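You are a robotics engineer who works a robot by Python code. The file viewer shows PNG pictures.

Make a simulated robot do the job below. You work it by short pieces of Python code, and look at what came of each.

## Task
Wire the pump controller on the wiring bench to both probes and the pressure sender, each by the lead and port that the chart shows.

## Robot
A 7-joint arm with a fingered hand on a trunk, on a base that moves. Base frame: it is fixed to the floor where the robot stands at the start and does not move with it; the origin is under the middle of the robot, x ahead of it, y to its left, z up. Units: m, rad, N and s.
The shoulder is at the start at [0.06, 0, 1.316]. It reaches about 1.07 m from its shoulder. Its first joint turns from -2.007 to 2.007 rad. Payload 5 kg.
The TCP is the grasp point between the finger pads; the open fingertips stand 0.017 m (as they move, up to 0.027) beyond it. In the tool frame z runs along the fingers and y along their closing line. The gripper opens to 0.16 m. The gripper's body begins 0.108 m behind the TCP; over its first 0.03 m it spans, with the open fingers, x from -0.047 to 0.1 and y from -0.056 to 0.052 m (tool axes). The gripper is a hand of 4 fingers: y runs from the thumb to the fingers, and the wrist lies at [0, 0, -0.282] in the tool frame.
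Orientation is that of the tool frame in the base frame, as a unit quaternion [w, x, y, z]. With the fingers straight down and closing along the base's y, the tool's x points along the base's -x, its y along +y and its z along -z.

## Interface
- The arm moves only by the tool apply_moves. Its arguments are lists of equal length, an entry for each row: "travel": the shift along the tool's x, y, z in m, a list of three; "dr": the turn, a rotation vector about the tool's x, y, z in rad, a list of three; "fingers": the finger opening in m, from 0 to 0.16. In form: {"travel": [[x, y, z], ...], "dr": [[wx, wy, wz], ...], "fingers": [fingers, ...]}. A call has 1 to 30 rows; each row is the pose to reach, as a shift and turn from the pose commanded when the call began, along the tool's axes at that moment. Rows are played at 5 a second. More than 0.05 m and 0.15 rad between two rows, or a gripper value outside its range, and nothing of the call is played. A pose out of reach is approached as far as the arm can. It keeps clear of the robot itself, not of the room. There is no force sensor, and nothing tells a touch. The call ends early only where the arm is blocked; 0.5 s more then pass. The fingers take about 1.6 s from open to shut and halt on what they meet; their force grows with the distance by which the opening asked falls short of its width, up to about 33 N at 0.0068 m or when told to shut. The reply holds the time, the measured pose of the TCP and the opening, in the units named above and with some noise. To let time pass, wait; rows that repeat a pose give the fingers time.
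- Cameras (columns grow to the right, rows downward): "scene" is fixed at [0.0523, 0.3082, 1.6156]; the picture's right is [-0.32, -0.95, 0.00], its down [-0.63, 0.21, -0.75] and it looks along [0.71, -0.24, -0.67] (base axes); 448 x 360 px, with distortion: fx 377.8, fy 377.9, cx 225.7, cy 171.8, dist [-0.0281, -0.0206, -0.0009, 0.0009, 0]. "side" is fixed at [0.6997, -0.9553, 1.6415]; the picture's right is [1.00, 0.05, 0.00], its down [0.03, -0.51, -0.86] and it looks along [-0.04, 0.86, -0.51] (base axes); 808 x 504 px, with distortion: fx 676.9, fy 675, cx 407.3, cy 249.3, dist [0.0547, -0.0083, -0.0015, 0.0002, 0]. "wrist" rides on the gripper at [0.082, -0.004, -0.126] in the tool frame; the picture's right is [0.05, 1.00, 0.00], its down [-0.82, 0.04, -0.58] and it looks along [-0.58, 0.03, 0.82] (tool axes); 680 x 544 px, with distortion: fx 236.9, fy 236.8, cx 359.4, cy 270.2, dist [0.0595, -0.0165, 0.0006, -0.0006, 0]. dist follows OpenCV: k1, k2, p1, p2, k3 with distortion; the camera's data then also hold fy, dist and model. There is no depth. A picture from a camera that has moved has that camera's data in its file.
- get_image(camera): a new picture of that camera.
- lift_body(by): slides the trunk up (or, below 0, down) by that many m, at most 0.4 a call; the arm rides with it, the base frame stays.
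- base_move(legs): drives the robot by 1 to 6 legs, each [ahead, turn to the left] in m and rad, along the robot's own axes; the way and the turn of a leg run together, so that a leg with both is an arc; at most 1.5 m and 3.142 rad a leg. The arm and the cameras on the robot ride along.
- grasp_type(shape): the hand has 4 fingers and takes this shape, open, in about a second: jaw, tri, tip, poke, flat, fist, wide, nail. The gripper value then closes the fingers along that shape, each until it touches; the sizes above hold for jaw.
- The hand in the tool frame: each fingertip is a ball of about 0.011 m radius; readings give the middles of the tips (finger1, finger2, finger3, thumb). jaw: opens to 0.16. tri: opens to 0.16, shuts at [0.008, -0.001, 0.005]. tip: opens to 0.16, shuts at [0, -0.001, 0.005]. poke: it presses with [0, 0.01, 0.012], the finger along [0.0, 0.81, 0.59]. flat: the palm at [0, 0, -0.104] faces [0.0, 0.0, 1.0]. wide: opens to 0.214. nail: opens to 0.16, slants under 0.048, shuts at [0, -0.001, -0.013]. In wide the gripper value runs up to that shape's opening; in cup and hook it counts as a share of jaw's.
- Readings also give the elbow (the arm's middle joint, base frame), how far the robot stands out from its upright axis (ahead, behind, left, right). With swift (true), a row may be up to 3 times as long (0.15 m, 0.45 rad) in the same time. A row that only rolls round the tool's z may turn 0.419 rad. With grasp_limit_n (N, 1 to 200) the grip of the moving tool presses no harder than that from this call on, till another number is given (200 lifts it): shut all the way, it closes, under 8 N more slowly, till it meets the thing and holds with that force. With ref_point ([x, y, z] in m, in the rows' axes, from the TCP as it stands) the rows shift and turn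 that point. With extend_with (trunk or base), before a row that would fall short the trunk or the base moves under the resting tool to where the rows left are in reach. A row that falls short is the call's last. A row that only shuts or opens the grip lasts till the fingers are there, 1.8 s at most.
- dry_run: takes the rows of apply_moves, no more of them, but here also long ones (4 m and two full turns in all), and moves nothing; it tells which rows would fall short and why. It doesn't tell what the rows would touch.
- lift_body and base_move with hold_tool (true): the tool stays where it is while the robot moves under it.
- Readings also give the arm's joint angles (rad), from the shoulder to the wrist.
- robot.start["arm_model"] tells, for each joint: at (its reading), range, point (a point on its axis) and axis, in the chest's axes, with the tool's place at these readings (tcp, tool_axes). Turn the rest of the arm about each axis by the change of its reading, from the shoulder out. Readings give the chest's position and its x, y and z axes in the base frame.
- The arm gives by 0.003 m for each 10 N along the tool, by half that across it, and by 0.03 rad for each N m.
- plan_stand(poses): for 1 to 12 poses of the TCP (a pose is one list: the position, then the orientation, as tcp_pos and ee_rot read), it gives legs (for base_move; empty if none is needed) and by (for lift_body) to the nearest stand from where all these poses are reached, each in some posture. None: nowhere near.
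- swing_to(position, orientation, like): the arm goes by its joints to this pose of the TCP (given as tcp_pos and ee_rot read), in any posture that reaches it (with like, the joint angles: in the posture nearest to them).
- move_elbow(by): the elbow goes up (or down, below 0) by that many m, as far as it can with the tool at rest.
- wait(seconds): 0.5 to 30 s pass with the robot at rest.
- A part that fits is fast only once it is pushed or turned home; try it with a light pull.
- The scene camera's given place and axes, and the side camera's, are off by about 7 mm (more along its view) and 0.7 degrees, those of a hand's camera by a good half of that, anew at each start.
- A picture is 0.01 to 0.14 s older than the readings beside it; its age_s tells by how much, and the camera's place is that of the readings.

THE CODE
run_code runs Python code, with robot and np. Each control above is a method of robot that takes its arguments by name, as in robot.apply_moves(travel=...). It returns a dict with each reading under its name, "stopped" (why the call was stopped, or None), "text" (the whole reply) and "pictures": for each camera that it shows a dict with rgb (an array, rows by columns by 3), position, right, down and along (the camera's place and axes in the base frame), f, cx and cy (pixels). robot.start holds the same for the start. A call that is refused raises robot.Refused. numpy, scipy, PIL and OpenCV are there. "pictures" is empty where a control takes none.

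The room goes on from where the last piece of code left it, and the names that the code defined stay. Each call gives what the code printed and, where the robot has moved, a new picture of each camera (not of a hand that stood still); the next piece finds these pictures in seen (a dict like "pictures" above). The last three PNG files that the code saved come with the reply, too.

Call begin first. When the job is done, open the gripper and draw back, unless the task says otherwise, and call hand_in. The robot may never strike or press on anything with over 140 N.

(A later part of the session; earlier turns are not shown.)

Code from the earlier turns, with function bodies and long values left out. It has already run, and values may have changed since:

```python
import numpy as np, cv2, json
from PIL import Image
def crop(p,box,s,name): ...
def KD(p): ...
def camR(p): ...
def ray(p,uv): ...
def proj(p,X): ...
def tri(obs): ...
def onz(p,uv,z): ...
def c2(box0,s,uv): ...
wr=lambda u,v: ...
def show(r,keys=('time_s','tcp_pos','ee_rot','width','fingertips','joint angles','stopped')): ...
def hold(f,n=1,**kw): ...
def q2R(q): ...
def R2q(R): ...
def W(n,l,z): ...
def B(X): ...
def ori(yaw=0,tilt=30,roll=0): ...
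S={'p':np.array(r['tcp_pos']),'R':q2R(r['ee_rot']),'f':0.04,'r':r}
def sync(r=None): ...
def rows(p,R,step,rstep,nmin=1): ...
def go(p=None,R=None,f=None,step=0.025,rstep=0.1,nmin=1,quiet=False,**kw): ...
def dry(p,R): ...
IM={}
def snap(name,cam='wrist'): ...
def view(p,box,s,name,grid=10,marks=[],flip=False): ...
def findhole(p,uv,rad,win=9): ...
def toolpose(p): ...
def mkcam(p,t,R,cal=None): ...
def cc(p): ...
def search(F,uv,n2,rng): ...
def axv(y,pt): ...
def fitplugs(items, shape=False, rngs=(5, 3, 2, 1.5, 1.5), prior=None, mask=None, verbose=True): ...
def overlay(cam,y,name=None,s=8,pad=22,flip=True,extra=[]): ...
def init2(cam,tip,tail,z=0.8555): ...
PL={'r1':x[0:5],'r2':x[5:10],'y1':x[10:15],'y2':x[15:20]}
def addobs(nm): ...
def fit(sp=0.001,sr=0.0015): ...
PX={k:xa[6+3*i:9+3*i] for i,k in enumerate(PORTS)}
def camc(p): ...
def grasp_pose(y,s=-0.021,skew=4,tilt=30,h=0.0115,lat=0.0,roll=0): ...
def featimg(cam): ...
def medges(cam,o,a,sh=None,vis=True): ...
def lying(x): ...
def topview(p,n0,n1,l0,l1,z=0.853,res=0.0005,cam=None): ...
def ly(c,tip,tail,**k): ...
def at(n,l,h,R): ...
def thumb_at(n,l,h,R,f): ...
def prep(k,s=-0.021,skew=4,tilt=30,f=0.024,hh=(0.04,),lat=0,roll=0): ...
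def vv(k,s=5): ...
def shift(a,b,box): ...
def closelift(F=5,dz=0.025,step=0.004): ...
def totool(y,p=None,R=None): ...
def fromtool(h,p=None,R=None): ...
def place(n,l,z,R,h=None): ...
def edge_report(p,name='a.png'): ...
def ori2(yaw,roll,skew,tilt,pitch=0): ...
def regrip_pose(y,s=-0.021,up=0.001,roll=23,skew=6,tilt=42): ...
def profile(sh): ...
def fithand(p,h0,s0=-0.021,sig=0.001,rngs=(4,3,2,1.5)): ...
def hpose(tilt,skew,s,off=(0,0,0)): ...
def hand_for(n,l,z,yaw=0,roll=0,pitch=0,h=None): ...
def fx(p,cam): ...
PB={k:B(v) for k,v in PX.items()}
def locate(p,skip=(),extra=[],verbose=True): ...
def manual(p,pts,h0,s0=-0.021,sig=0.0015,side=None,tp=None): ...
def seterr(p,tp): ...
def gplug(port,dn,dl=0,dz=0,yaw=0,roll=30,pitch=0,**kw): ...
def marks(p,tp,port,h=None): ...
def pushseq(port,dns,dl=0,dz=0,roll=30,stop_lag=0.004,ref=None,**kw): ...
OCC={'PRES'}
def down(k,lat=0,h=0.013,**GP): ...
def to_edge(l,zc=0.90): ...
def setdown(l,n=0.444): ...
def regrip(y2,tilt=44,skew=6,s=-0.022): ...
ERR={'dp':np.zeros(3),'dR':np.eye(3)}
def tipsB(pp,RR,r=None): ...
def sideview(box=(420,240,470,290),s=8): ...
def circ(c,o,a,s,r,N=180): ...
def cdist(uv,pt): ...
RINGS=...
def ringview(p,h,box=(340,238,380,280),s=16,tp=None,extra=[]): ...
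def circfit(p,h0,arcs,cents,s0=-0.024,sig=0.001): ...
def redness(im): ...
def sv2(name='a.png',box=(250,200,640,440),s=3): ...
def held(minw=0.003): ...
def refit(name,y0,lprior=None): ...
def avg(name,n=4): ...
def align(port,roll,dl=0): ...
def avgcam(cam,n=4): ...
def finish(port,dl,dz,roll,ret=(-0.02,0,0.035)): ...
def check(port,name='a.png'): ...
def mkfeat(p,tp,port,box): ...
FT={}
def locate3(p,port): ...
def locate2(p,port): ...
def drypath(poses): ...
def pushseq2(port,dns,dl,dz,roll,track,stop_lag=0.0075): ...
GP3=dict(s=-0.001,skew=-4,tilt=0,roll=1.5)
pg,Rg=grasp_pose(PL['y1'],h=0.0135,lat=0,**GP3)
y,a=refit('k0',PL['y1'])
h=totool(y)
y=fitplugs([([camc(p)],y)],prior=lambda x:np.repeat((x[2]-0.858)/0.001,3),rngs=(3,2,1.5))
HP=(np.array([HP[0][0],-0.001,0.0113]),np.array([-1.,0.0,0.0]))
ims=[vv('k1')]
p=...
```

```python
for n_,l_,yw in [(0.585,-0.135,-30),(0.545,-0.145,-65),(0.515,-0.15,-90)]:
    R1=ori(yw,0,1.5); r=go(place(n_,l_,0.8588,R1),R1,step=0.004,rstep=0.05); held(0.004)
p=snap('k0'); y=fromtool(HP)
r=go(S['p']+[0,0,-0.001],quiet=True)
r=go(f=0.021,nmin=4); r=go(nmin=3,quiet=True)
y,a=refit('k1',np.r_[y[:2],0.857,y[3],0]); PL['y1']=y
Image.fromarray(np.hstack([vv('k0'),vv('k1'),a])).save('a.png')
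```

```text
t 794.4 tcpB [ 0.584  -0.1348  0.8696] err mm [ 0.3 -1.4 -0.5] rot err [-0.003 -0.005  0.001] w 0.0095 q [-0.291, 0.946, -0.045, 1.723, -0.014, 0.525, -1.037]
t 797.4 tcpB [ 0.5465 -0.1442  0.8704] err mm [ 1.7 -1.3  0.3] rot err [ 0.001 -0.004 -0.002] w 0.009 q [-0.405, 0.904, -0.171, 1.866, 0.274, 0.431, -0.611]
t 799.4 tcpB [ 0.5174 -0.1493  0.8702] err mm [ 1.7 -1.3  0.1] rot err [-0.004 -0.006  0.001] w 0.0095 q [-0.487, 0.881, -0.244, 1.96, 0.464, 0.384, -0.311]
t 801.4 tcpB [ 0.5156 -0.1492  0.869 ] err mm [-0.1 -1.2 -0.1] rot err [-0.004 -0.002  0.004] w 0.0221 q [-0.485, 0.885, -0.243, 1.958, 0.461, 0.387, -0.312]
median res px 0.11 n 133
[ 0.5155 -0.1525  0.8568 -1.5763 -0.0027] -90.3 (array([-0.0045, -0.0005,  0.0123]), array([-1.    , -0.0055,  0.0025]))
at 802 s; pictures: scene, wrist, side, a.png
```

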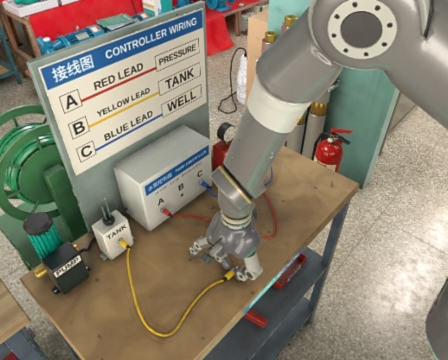

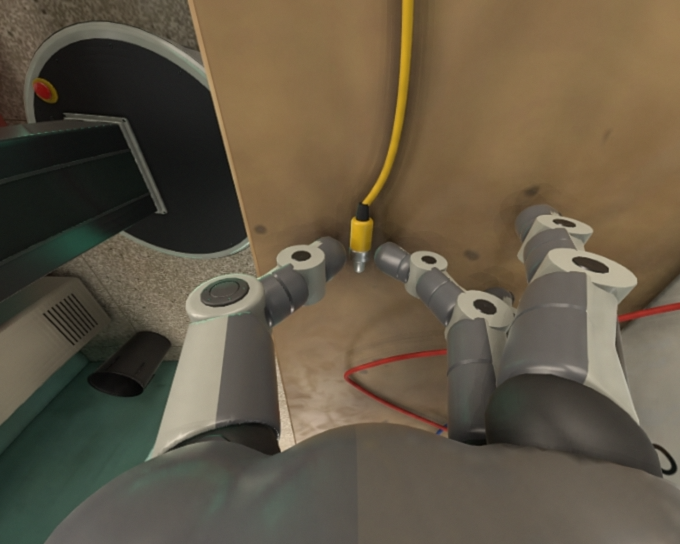

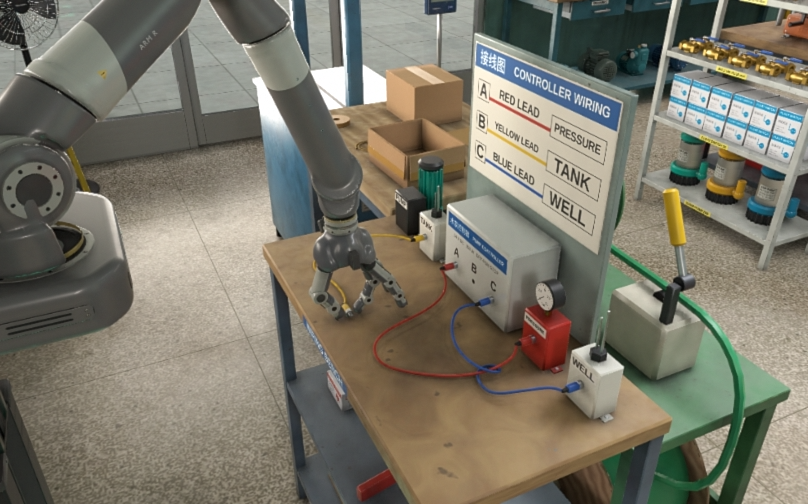

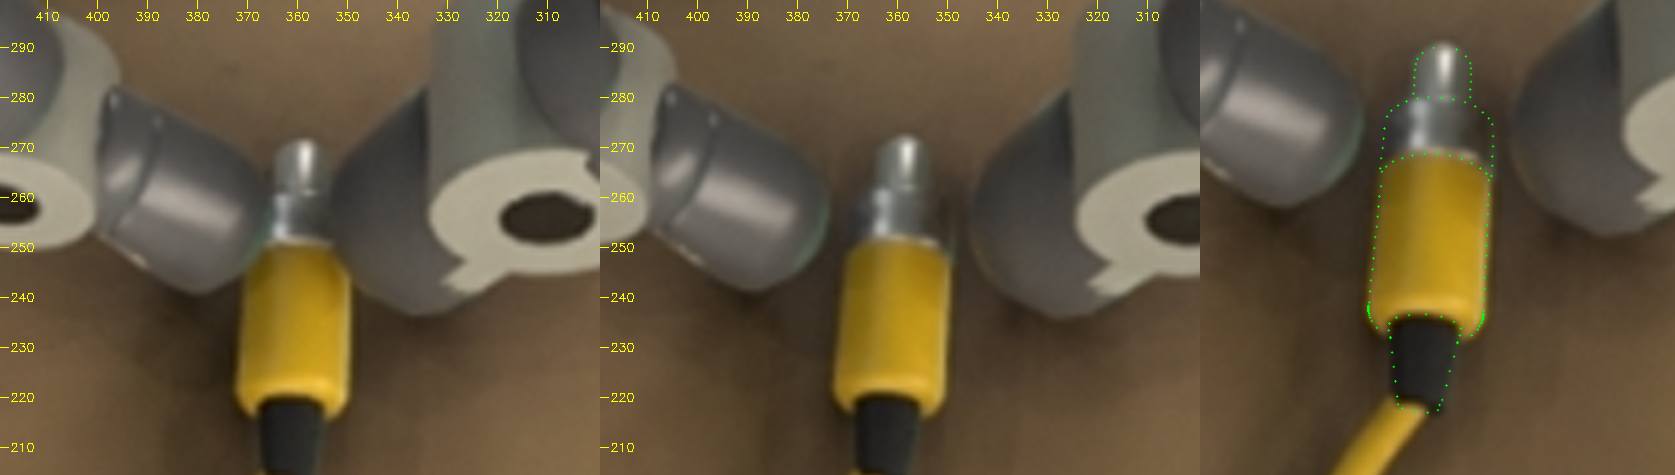

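```python
GP2=dict(s=-0.018,skew=0,tilt=0,roll=1.5)
pg,Rg=grasp_pose(PL['y1'],h=0.015,lat=0,**GP2); r=go(pg,Rg,step=0.004,quiet=True)
y=down('y1',lat=0,h=0.0133,**GP2)
r=closelift(5,0.002); held(0.005)
HP=(np.array([totool(y)[0][0],-0.0012,0.0113]),np.array([-1.,0.0,0.0])); print(HP)
LE=-0.16
R1=ori(-90,0,1.5); r=go(place(0.455,LE,0.8588,R1),R1,step=0.004,rstep=0.04); held(0.005)
R1=ori(-90,0,5); r=go(place(0.4455,LE,0.8588,R1),R1,step=0.002,rstep=0.04); held(0.005)
Re=ori(-88,0,23); r=go(place(0.4450,LE,0.8578,Re),Re,step=0.002,rstep=0.04); held(0.005)
p=snap('k0'); edge_report(p,None)
y=fitplugs([([camc(p)],fromtool(HP))],prior=lambda x:np.repeat((x[2]-0.858)/0.001,3),rngs=(3,2,1.5)); print(y,np.degrees(y[3]),totool(y))
Image.fromarray(np.hstack([vv('k0'),cv2.resize(overlay(camc(p),y),(475,475))])).save('a.png')
print(drypath([regrip_pose(np.array([0.444,LE,0.857,-np.pi/2,0]),s=-0.0215,tilt=t,skew=sk) for t,sk in ((10,0),(22,0),(35,3),(47,3))]))
```

```text
t 803.6 tcpB [ 0.5166 -0.1362  0.869 ] err mm [ 0.6 -1.8  0.7] rot err [-0.003  0.004 -0.   ] w 0.0215 q [-0.52, 0.89, -0.255, 1.944, 0.459, 0.408, -0.283]
median res px 0.134 n 132
[ 0.5168 -0.1513  0.8567 -1.5718 -0.0021] (array([-0.0168,  0.0006,  0.0117]), array([-1.    ,  0.0044,  0.0022]))
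None 0.0113 [[0.0305, 0.1101, -0.0033], [0.0001, 0.0128, 0.0052], [-0.0301, 0.1118, -0.0041], [0.0001, -0.0169, 0.0028]] [ 0.0009 -0.001  -0.0009]
(array([-0.0168, -0.0012,  0.0113]), array([-1.,  0.,  0.]))
t 808.9 tcpB [ 0.4573 -0.1439  0.8699] err mm [ 1.3 -0.8 -0.2] rot err [-0.005 -0.    -0.006] w 0.0113 q [-0.485, 0.822, -0.175, 2.129, 0.531, 0.239, -0.278]
t 810.4 tcpB [ 0.4456 -0.144   0.8703] err mm [-0.1 -0.8  0.1] rot err [-0.006 -0.002  0.002] w 0.0113 q [-0.447, 0.798, -0.108, 2.204, 0.585, 0.084, -0.264]
t 812.5 tcpB [ 0.4423 -0.1445  0.8683] err mm [ 1.2 -1.2 -0.4] rot err [-0.    -0.003  0.001] w 0.0113 q [-0.232, 0.84, 0.183, 2.414, 0.648, -0.642, -0.023]
edges [(np.float64(0.4504), np.float64(6.5)), (np.float64(0.4426), np.float64(4.2)), (np.float64(0.4378), np.float64(-2.1)), (np.float64(0.4356), np.float64(2.2)), (np.float64(0.434), np.float64(-0.5)), (np.float64(0.4326), np.float64(-1.0)), (np.float64(0.4282), np.float64(-6.3))]
median res px 0.163 n 123
[ 0.4446 -0.161   0.8578 -1.567   0.0191] -89.7809806224077 (array([-0.0178, -0.0016,  0.0111]), array([-0.9993, -0.0211, -0.0298]))
every row is in reach
at 812 s; pictures: scene, wrist, side, a.png
```

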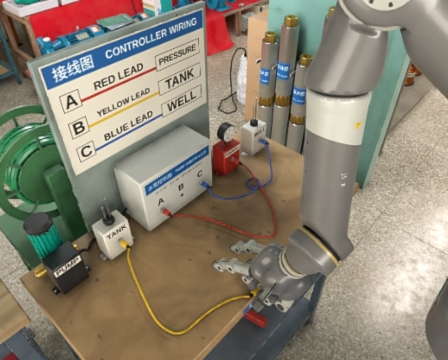

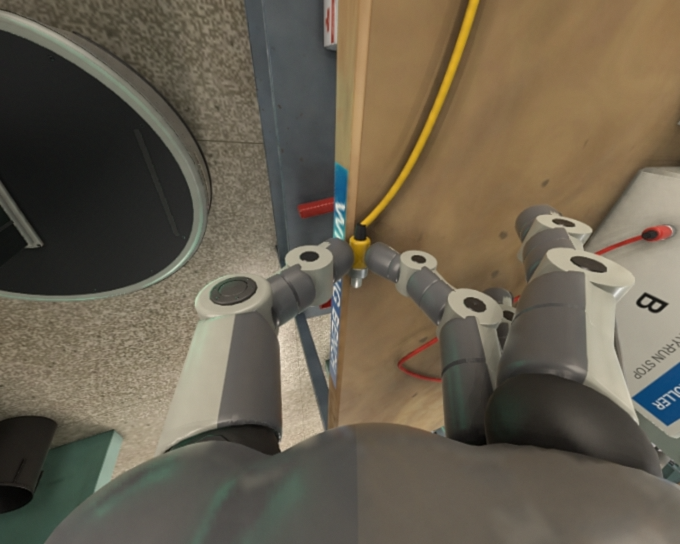

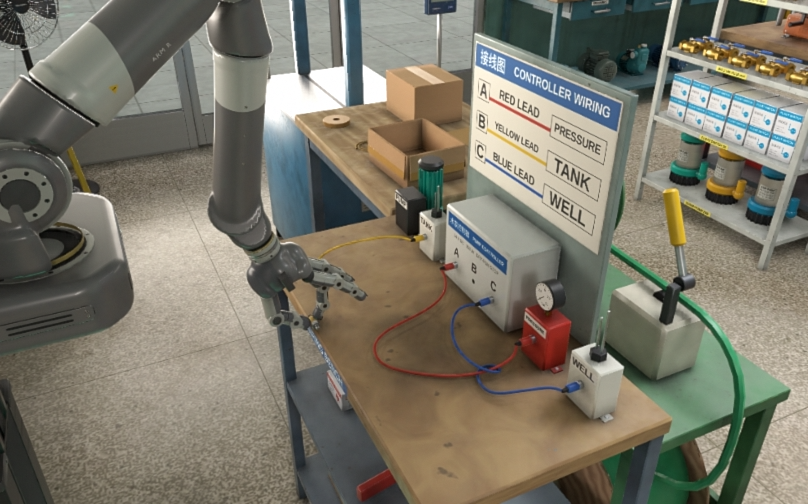

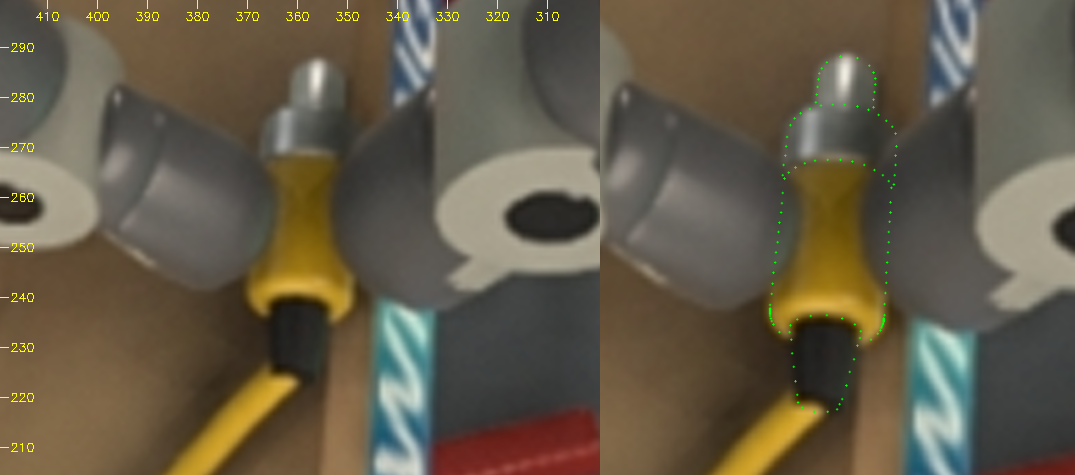

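```python
r=go(S['p']+W(-0.0008,0,-0.001),step=0.001,quiet=True)
r=go(f=0.0160,nmin=4)
y1_,a=refit('k0',np.r_[y[0]-0.0008,y[1],0.857,y[3],0])
yy=np.array([0.4437,y1_[1],0.857,-np.pi/2,0])
r=go(*regrip_pose(yy,s=-0.018,up=0.0015,tilt=0,skew=1),step=0.002)
y2_,b=refit('k1',y1_)
Image.fromarray(np.hstack([a,b,vv('k1')])).save('a.png')
```

```text
t 814.6 tcpB [ 0.4409 -0.1449  0.8664] err mm [ 0.6 -1.6 -1.3] rot err [ 0.001 -0.005  0.   ] w 0.0168 q [-0.232, 0.843, 0.183, 2.412, 0.646, -0.646, -0.021]
median res px 0.2 n 132
[ 0.4454 -0.1618  0.8571 -1.5549  0.0191] -89.1 (array([-0.0186, -0.0001,  0.0115]), array([-0.9996, -0.0101, -0.025 ]))
t 815.7 tcpB [ 0.4437 -0.1438  0.8613] err mm [ 2.1 -0.1 -1.9] rot err [0.001 0.    0.002] w 0.0157 q [-0.246, 0.853, 0.175, 2.398, 0.668, -0.635, -0.023]
median res px 0.197 n 131
[ 0.4454 -0.1615  0.857  -1.5473  0.009 ] -88.7 (array([-0.0177,  0.0007,  0.0072]), array([-1.    ,  0.0077,  0.0009]))
at 816 s; pictures: scene, wrist, side, a.png
```

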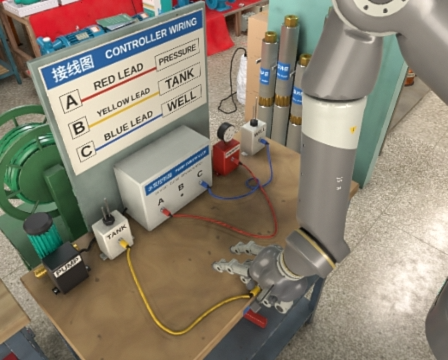

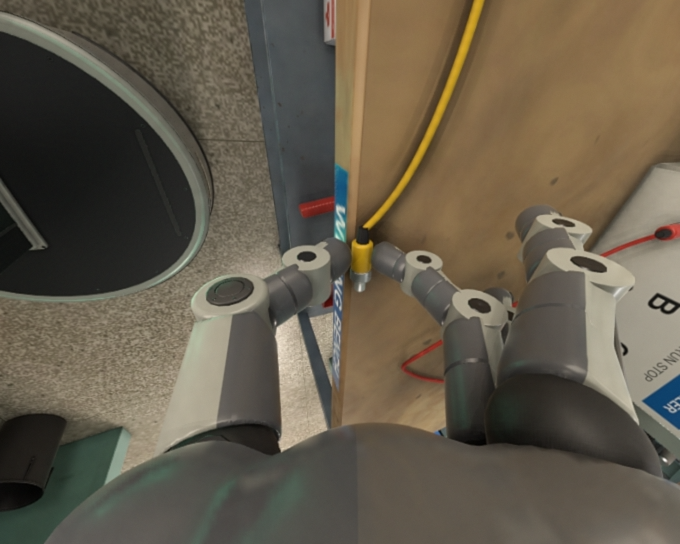

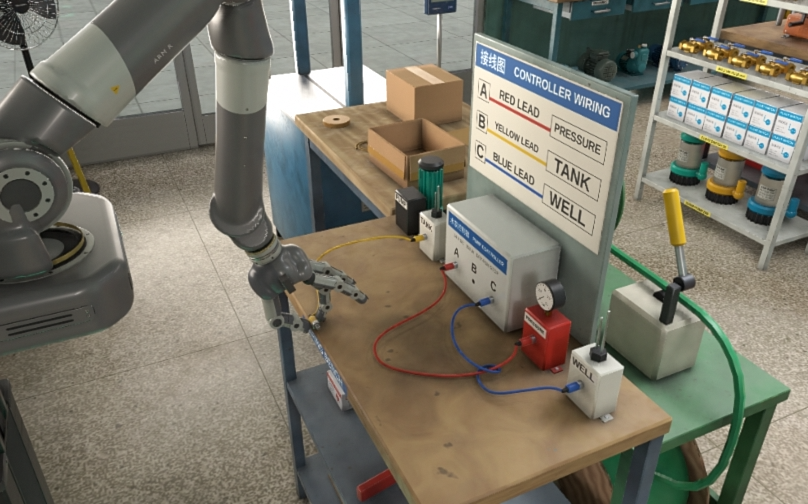

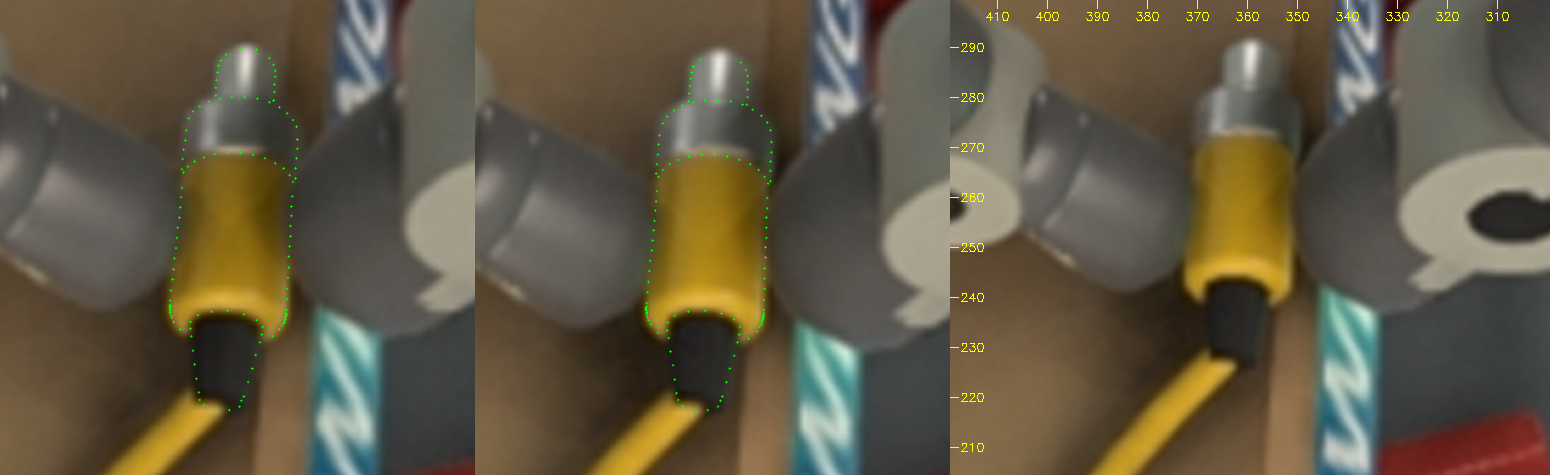

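```python
yy=np.array([0.4448,-0.1615,0.857,np.radians(-89),0])
print(drypath([regrip_pose(yy,s=-0.022,up=0.0005,tilt=t,skew=sk) for t,sk in ((10,2),(22,4),(35,7),(46,8))]))
r=go(f=0.020,nmin=3,quiet=True)
r=go(*regrip_pose(yy,s=-0.019,up=0.0015,tilt=22,skew=4),rstep=0.04)
y3,a=refit('k0',y2_)
r=go(*regrip_pose(yy,s=-0.0218,up=0.0005,tilt=46,skew=8),rstep=0.04)
y4,b=refit('k1',y3,-0.1615)
Image.fromarray(np.hstack([a,b,vv('k1')])).save('a.png')
```

```text
every row is in reach

t 819.6 tcpB [ 0.4454 -0.1412  0.861 ] err mm [ 3.  -0.6 -1.8] rot err [0.    0.003 0.   ] w 0.0202 q [-0.812, 0.925, -0.115, 2.218, 1.611, -0.548, -0.609]
median res px 0.219 n 118
[ 0.444  -0.1624  0.8574 -1.5787  0.0066] -90.5 (array([-0.018 , -0.0025,  0.0132]), array([-0.9292, -0.0905,  0.3582]))
t 822.4 tcpB [ 0.4441 -0.1371  0.859 ] err mm [ 1.3 -1.  -1.7] rot err [-0.005  0.003  0.004] w 0.0202 q [-0.92, 1.141, -0.058, 1.902, 2.344, -1.08, -0.918]
median res px 0.263 n 112
[ 0.4463 -0.1616  0.8577 -1.5123 -0.0217] -86.6 (array([-0.0149, -0.0019,  0.0211]), array([-0.6641, -0.11  ,  0.7395]))
at 822 s; pictures: scene, wrist, side, a.png
```

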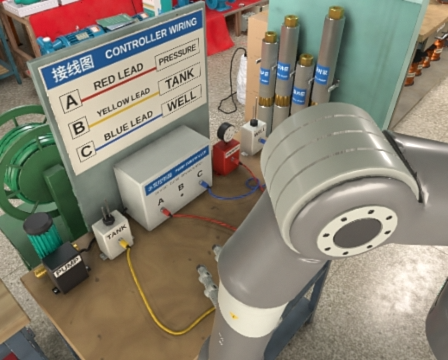

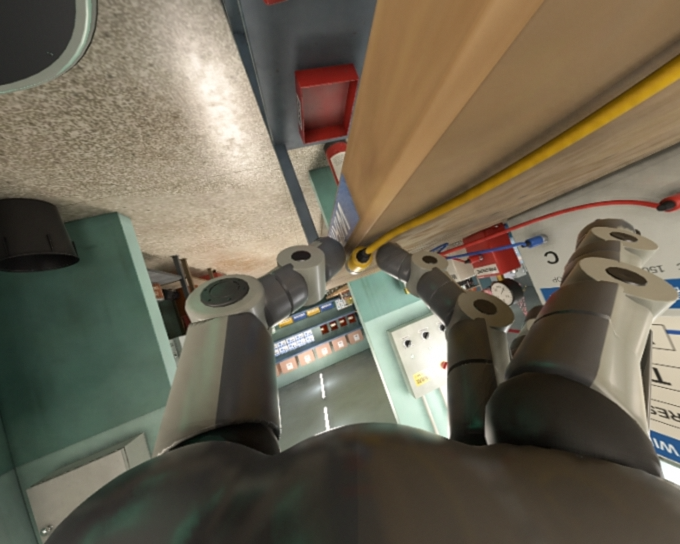

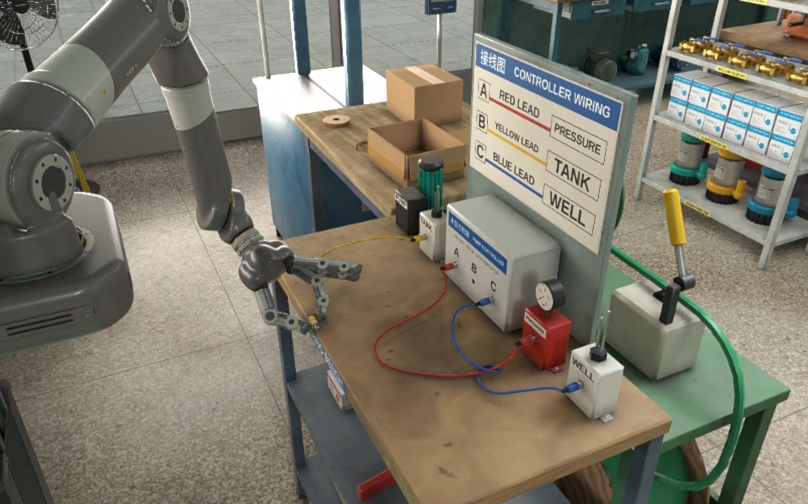

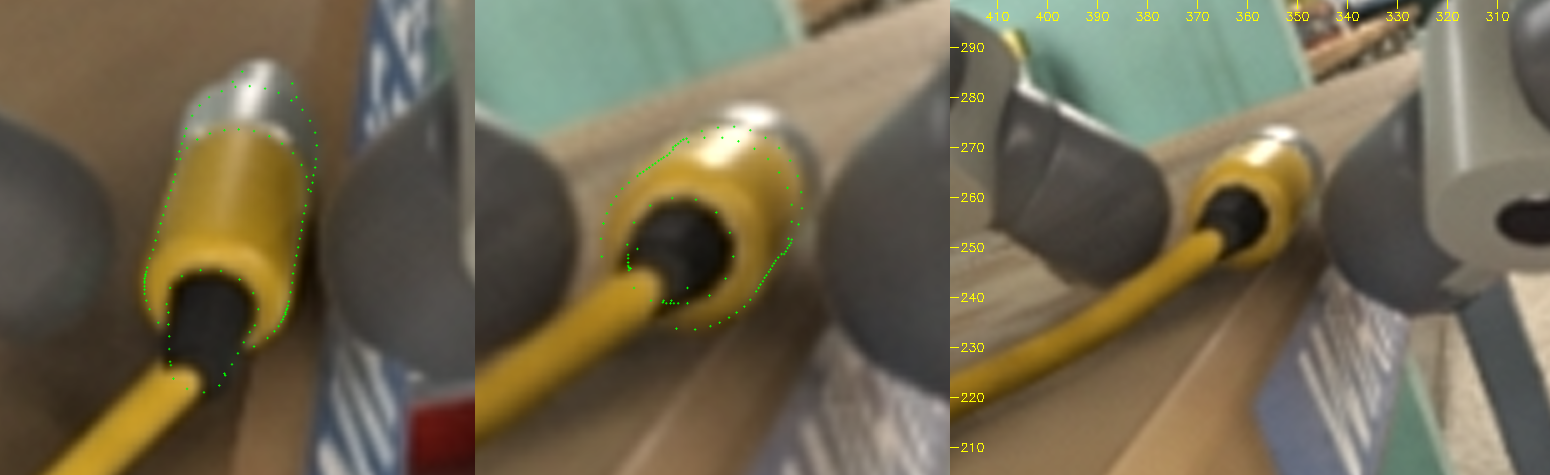

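```python
r=go(S['p']+[0,0,0.001],step=0.001)
r=go(f=0.0,grasp_limit_n=20); p=snap('k0')
r=go(S['p']+W(0,0,0.025),step=0.005); p=snap('k1'); print(r['fingertips'])
HP=hpose(45,7,-0.0225)
Image.fromarray(np.hstack([view(IM[k],(335,235,385,285),12,None,flip=True,grid=5) for k in('k0','k1')])).save('a.png')
pathB=[(0.48,-0.17,0.93,-80,20),(0.55,-0.19,0.95,-50,20),(0.63,-0.21,0.95,-20,22),(0.70,-0.2147,0.93,0,25)]
print(drypath([hand_for(*w_) for w_ in pathB+[(0.76,-0.2147,0.9,0,25)]]))
```

```text
t 822.9 tcpB [ 0.4424 -0.1369  0.8604] err mm [-0.4 -0.8 -1.3] rot err [-0.005  0.003  0.004] w 0.0202 q [-0.92, 1.138, -0.058, 1.906, 2.346, -1.082, -0.918]
t 824.2 tcpB [ 0.4421 -0.137   0.8608] err mm [-0.7 -0.9 -0.9] rot err [-0.005  0.002  0.002] w 0.0114 q [-0.92, 1.138, -0.058, 1.906, 2.346, -1.082, -0.918]
t 825.6 tcpB [ 0.4438 -0.1378  0.885 ] err mm [ 1.  -1.7 -1.7] rot err [-0.005  0.003 -0.001] w 0.0107 q [-0.929, 1.073, -0.068, 1.948, 2.367, -1.086, -0.948]
[[0.0301, 0.0941, 0.0049], [-0.0004, 0.0134, 0.006], [-0.0302, 0.096, 0.0035], [0.0004, -0.0165, 0.0042]]
every row is in reach
at 826 s; pictures: scene, wrist, side, a.png
```

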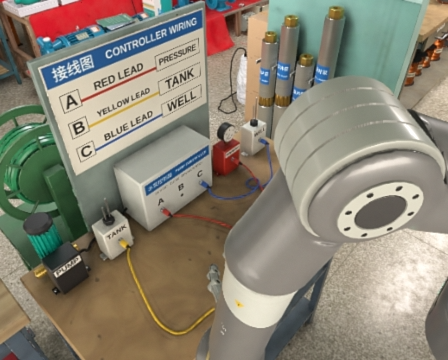

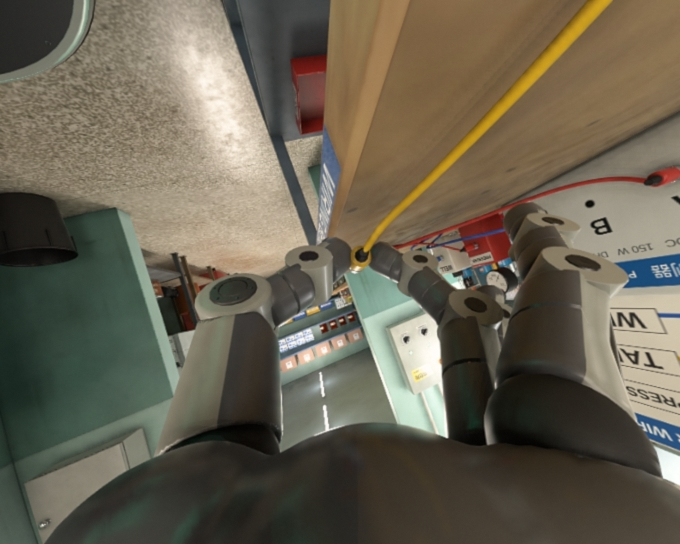

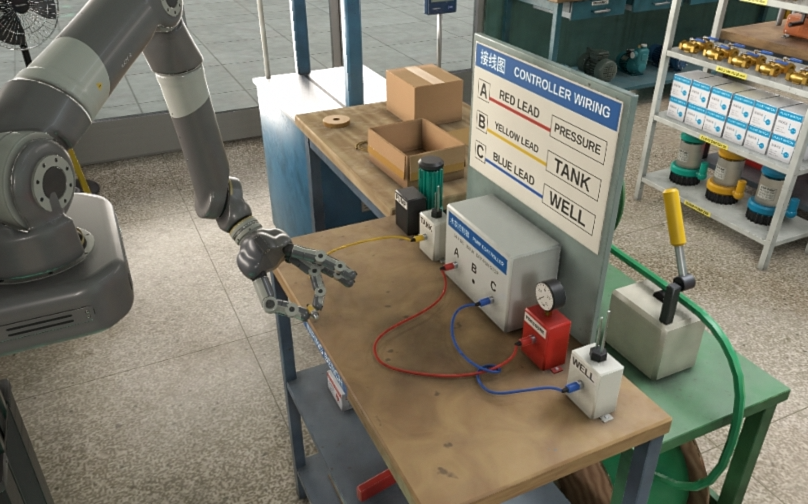

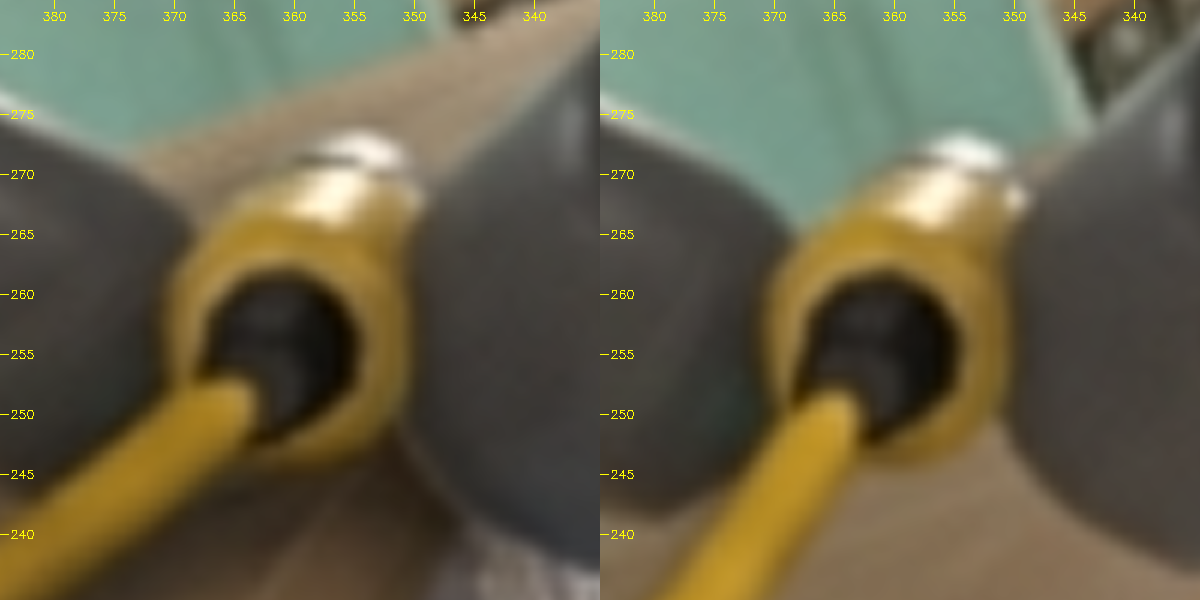

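```python
import inspect
print(pathB)
ERR['dp']=np.zeros(3);ERR['dR']=np.eye(3)
for roll in (18,22,25,28):
    print(roll); print(tipsB(*hand_for(*(PB['B']+[0.004,0,0]),0,roll)))
```

```text
[(0.48, -0.17, 0.93, -80, 20), (0.55, -0.19, 0.95, -50, 20), (0.63, -0.21, 0.95, -20, 22), (0.7, -0.2147, 0.93, 0, 25)]
18
[[ 0.7084 -0.1213  0.9076]
 [ 0.7404 -0.2013  0.9035]
 [ 0.7495 -0.1282  0.9513]
 [ 0.7422 -0.23    0.8949]]
22
[[ 0.7084 -0.1221  0.9141]
 [ 0.7404 -0.2016  0.9044]
 [ 0.7495 -0.132   0.9572]
 [ 0.7422 -0.2296  0.8939]]
25
[[ 0.7084 -0.123   0.919 ]
 [ 0.7404 -0.2019  0.9051]
 [ 0.7495 -0.1351  0.9614]
 [ 0.7422 -0.2293  0.8931]]
28
[[ 0.7084 -0.1241  0.9237]
 [ 0.7404 -0.2022  0.9058]
 [ 0.7495 -0.1385  0.9655]
 [ 0.7422 -0.2289  0.8923]]
at 826 s; pictures: none, as the robot has not moved
```

```python
for w_ in pathB:
    go(*hand_for(*w_),step=0.008,rstep=0.05); held(0.006)
p=snap('i1'); view(p,(335,232,385,287),12,'a.png',flip=True,grid=5)
sv2('b.png')
```

```text
t 827.6 tcpB [ 0.4747 -0.1469  0.9314] err mm [ 0.4 -2.3 -1.9] rot err [-0.004 -0.001  0.003] w 0.0107 q [-0.869, 0.922, -0.075, 2.063, 2.194, -1.021, -1.063]
t 830.2 tcpB [ 0.5323 -0.1716  0.9525] err mm [-0.1 -0.8 -0.8] rot err [-0.002  0.002 -0.003] w 0.0107 q [-0.78, 0.829, -0.178, 2.316, 1.272, -0.894, -0.801]
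t 832.8 tcpB [ 0.6067 -0.203   0.9508] err mm [ 1.6 -0.7 -2.5] rot err [-0.004  0.002  0.002] w 0.0102 q [-0.37, 0.845, -0.218, 2.327, 0.262, -1.061, -0.586]
t 835.2 tcpB [ 0.6748 -0.2176  0.9321] err mm [ 0.9 -1.5 -1.1] rot err [-0.005 -0.001  0.001] w 0.0102 q [-0.122, 0.96, -0.239, 2.047, -0.407, -1.063, -0.426]
at 835 s; pictures: scene, wrist, side, a.png, b.png
```

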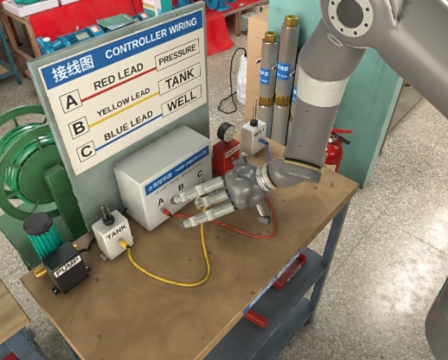

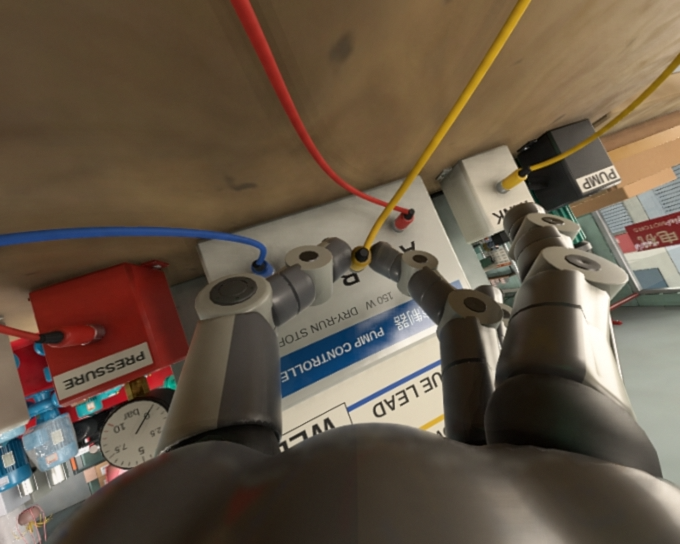

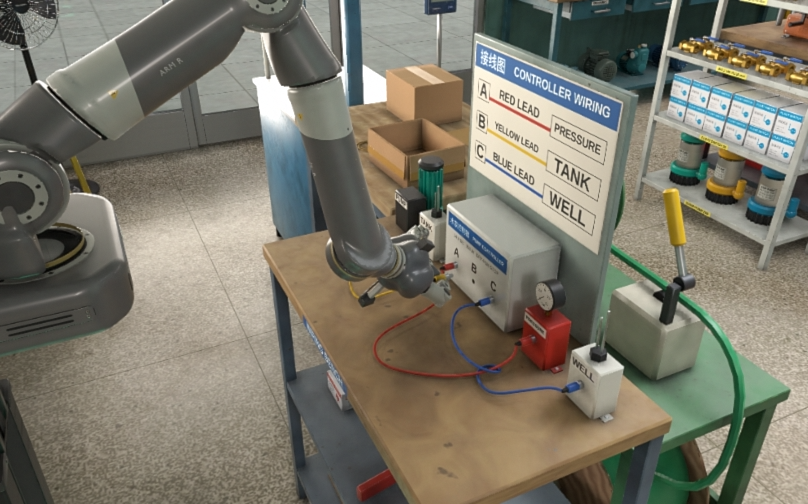

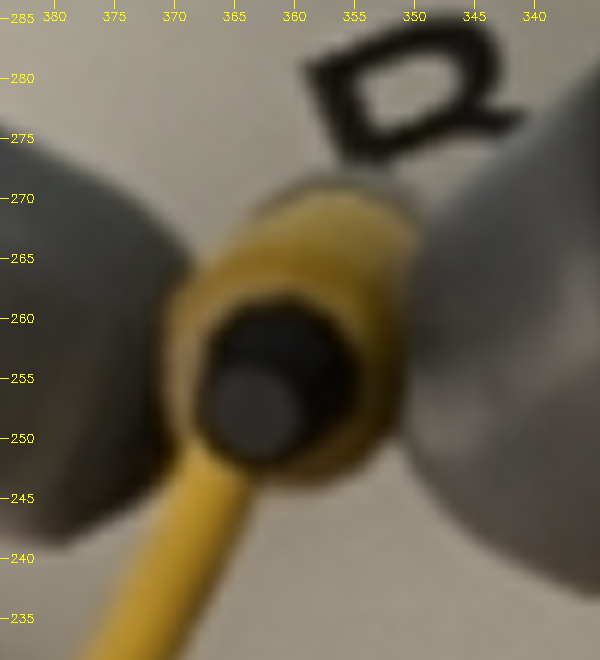

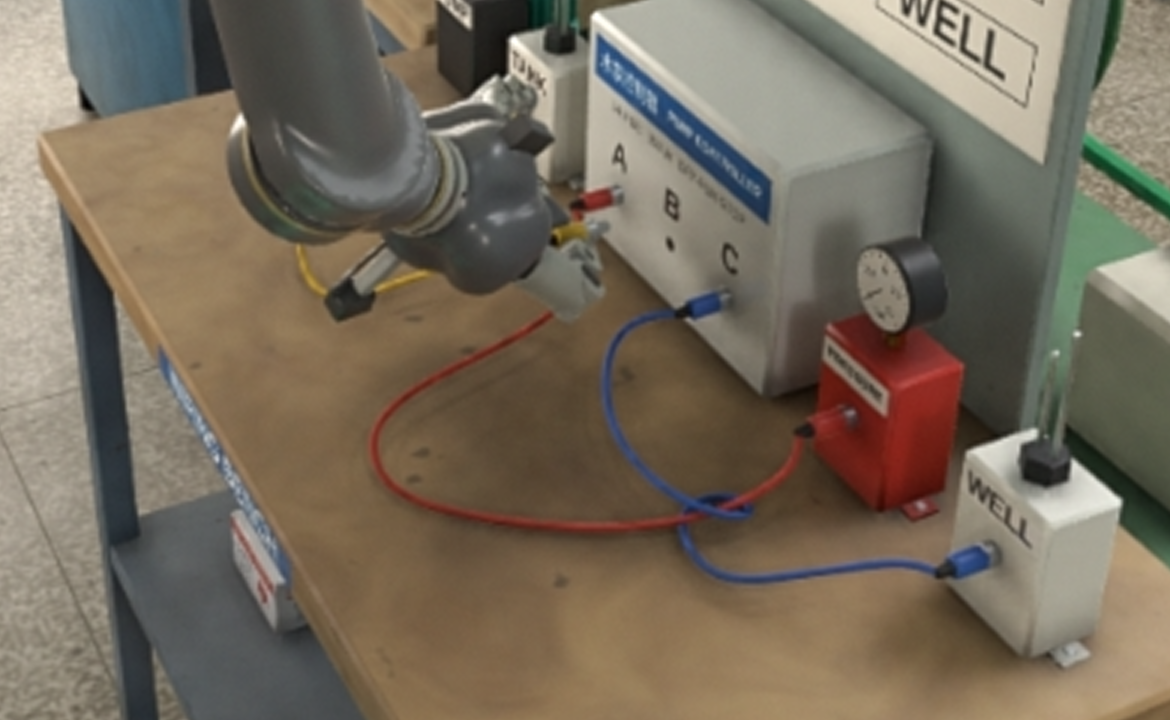

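```python
ROLL=24
gplug('B',-0.028,0,-0.010,roll=ROLL,step=0.008); held(0.006)
p=snap('i2'); tp=locate(p,skip=OCC); seterr(p,tp)
view(p,(300,225,420,325),7,'a.png',flip=True,grid=10,marks=[proj(mkcam(p,*tp),PX['B'])])
print(RINGS)
```

```text
t 836.9 tcpB [ 0.7073 -0.2191  0.8921] err mm [ 1.8 -3.  -0.8] rot err [0.003 0.004 0.002] w 0.0102 q [-0.113, 1.079, -0.227, 1.901, -0.408, -1.026, -0.421]
locate [('B', array([357.6, 280.7]))] d mm [ 0.2251 -2.362  -1.416 ] rot [ 0.0001  0.0008 -0.0012] res [-0.3 -0.1]
{'col': (-0.0005, 0.00713), 'red': (-0.0085, 0.00684), 'rear': (-0.0275, 0.00684), 'rel': (-0.0285, 0.0037), 'tail': (-0.0375, 0.0021)}
at 837 s; pictures: scene, wrist, side, a.png
```

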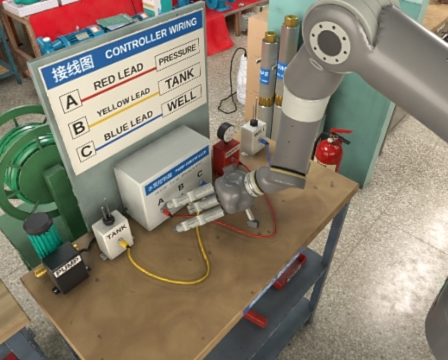

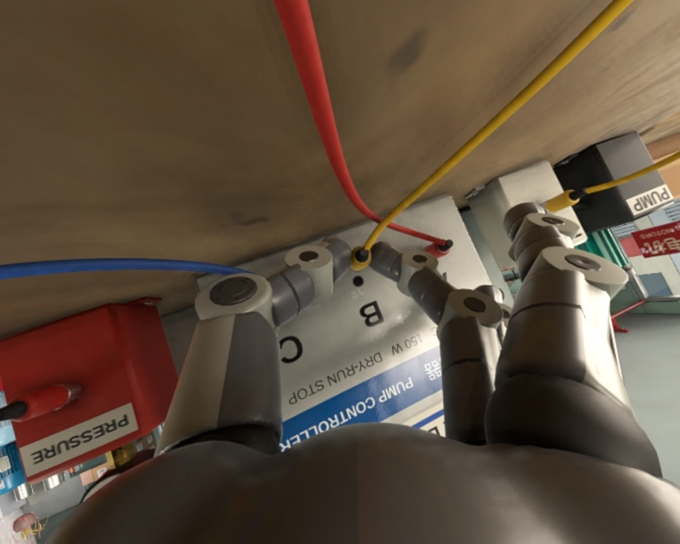

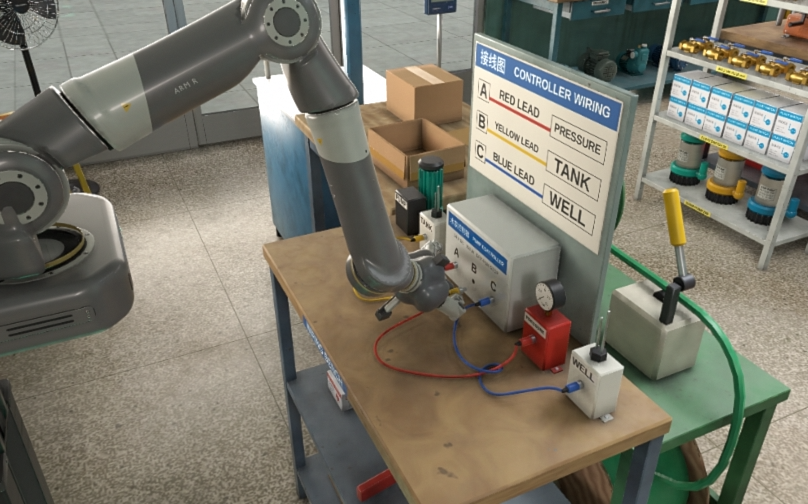

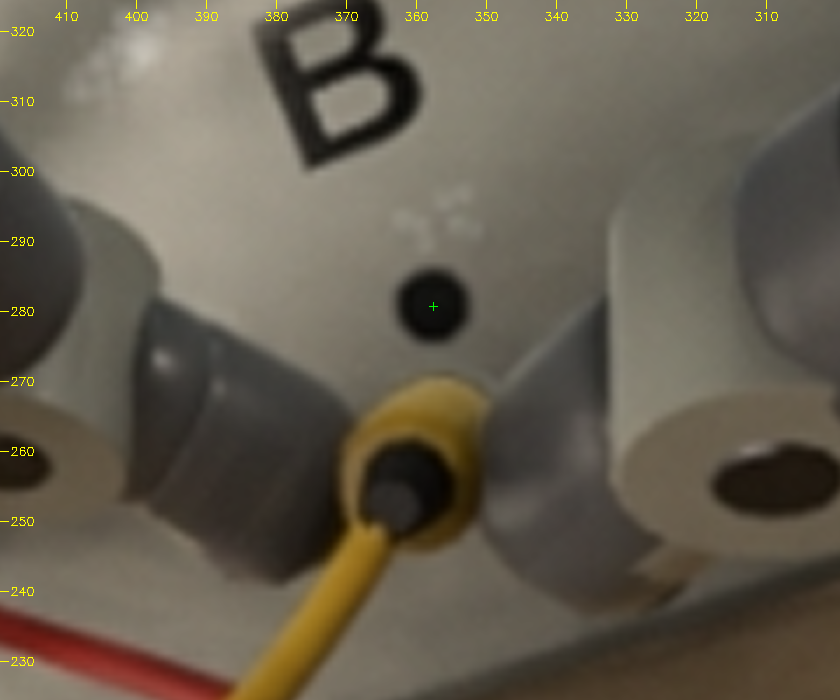

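```python
sv2('b.png',box=(380,240,540,370),s=6)
FT['B']=mkfeat(p,tp,'B',(352,298,440,375)); print(len(FT['B']['uv']))
gplug('B',-0.022,0,-0.004,roll=ROLL,step=0.004); held(0.006)
p=avg('j1'); view(p,(340,238,380,282),16,'a.png',flip=True,grid=5)
Image.fromarray(ringview(p,HP,box=(340,238,380,282))).save('c.png')
```

```text
30
t 838.0 tcpB [ 0.7126 -0.2161  0.9   ] err mm [ 1.3 -2.4 -0.3] rot err [0.003 0.005 0.   ] w 0.0102 q [-0.12, 1.063, -0.229, 1.895, -0.424, -1.005, -0.41]
at 838 s; pictures: scene, wrist, side, b.png, a.png, c.png
```

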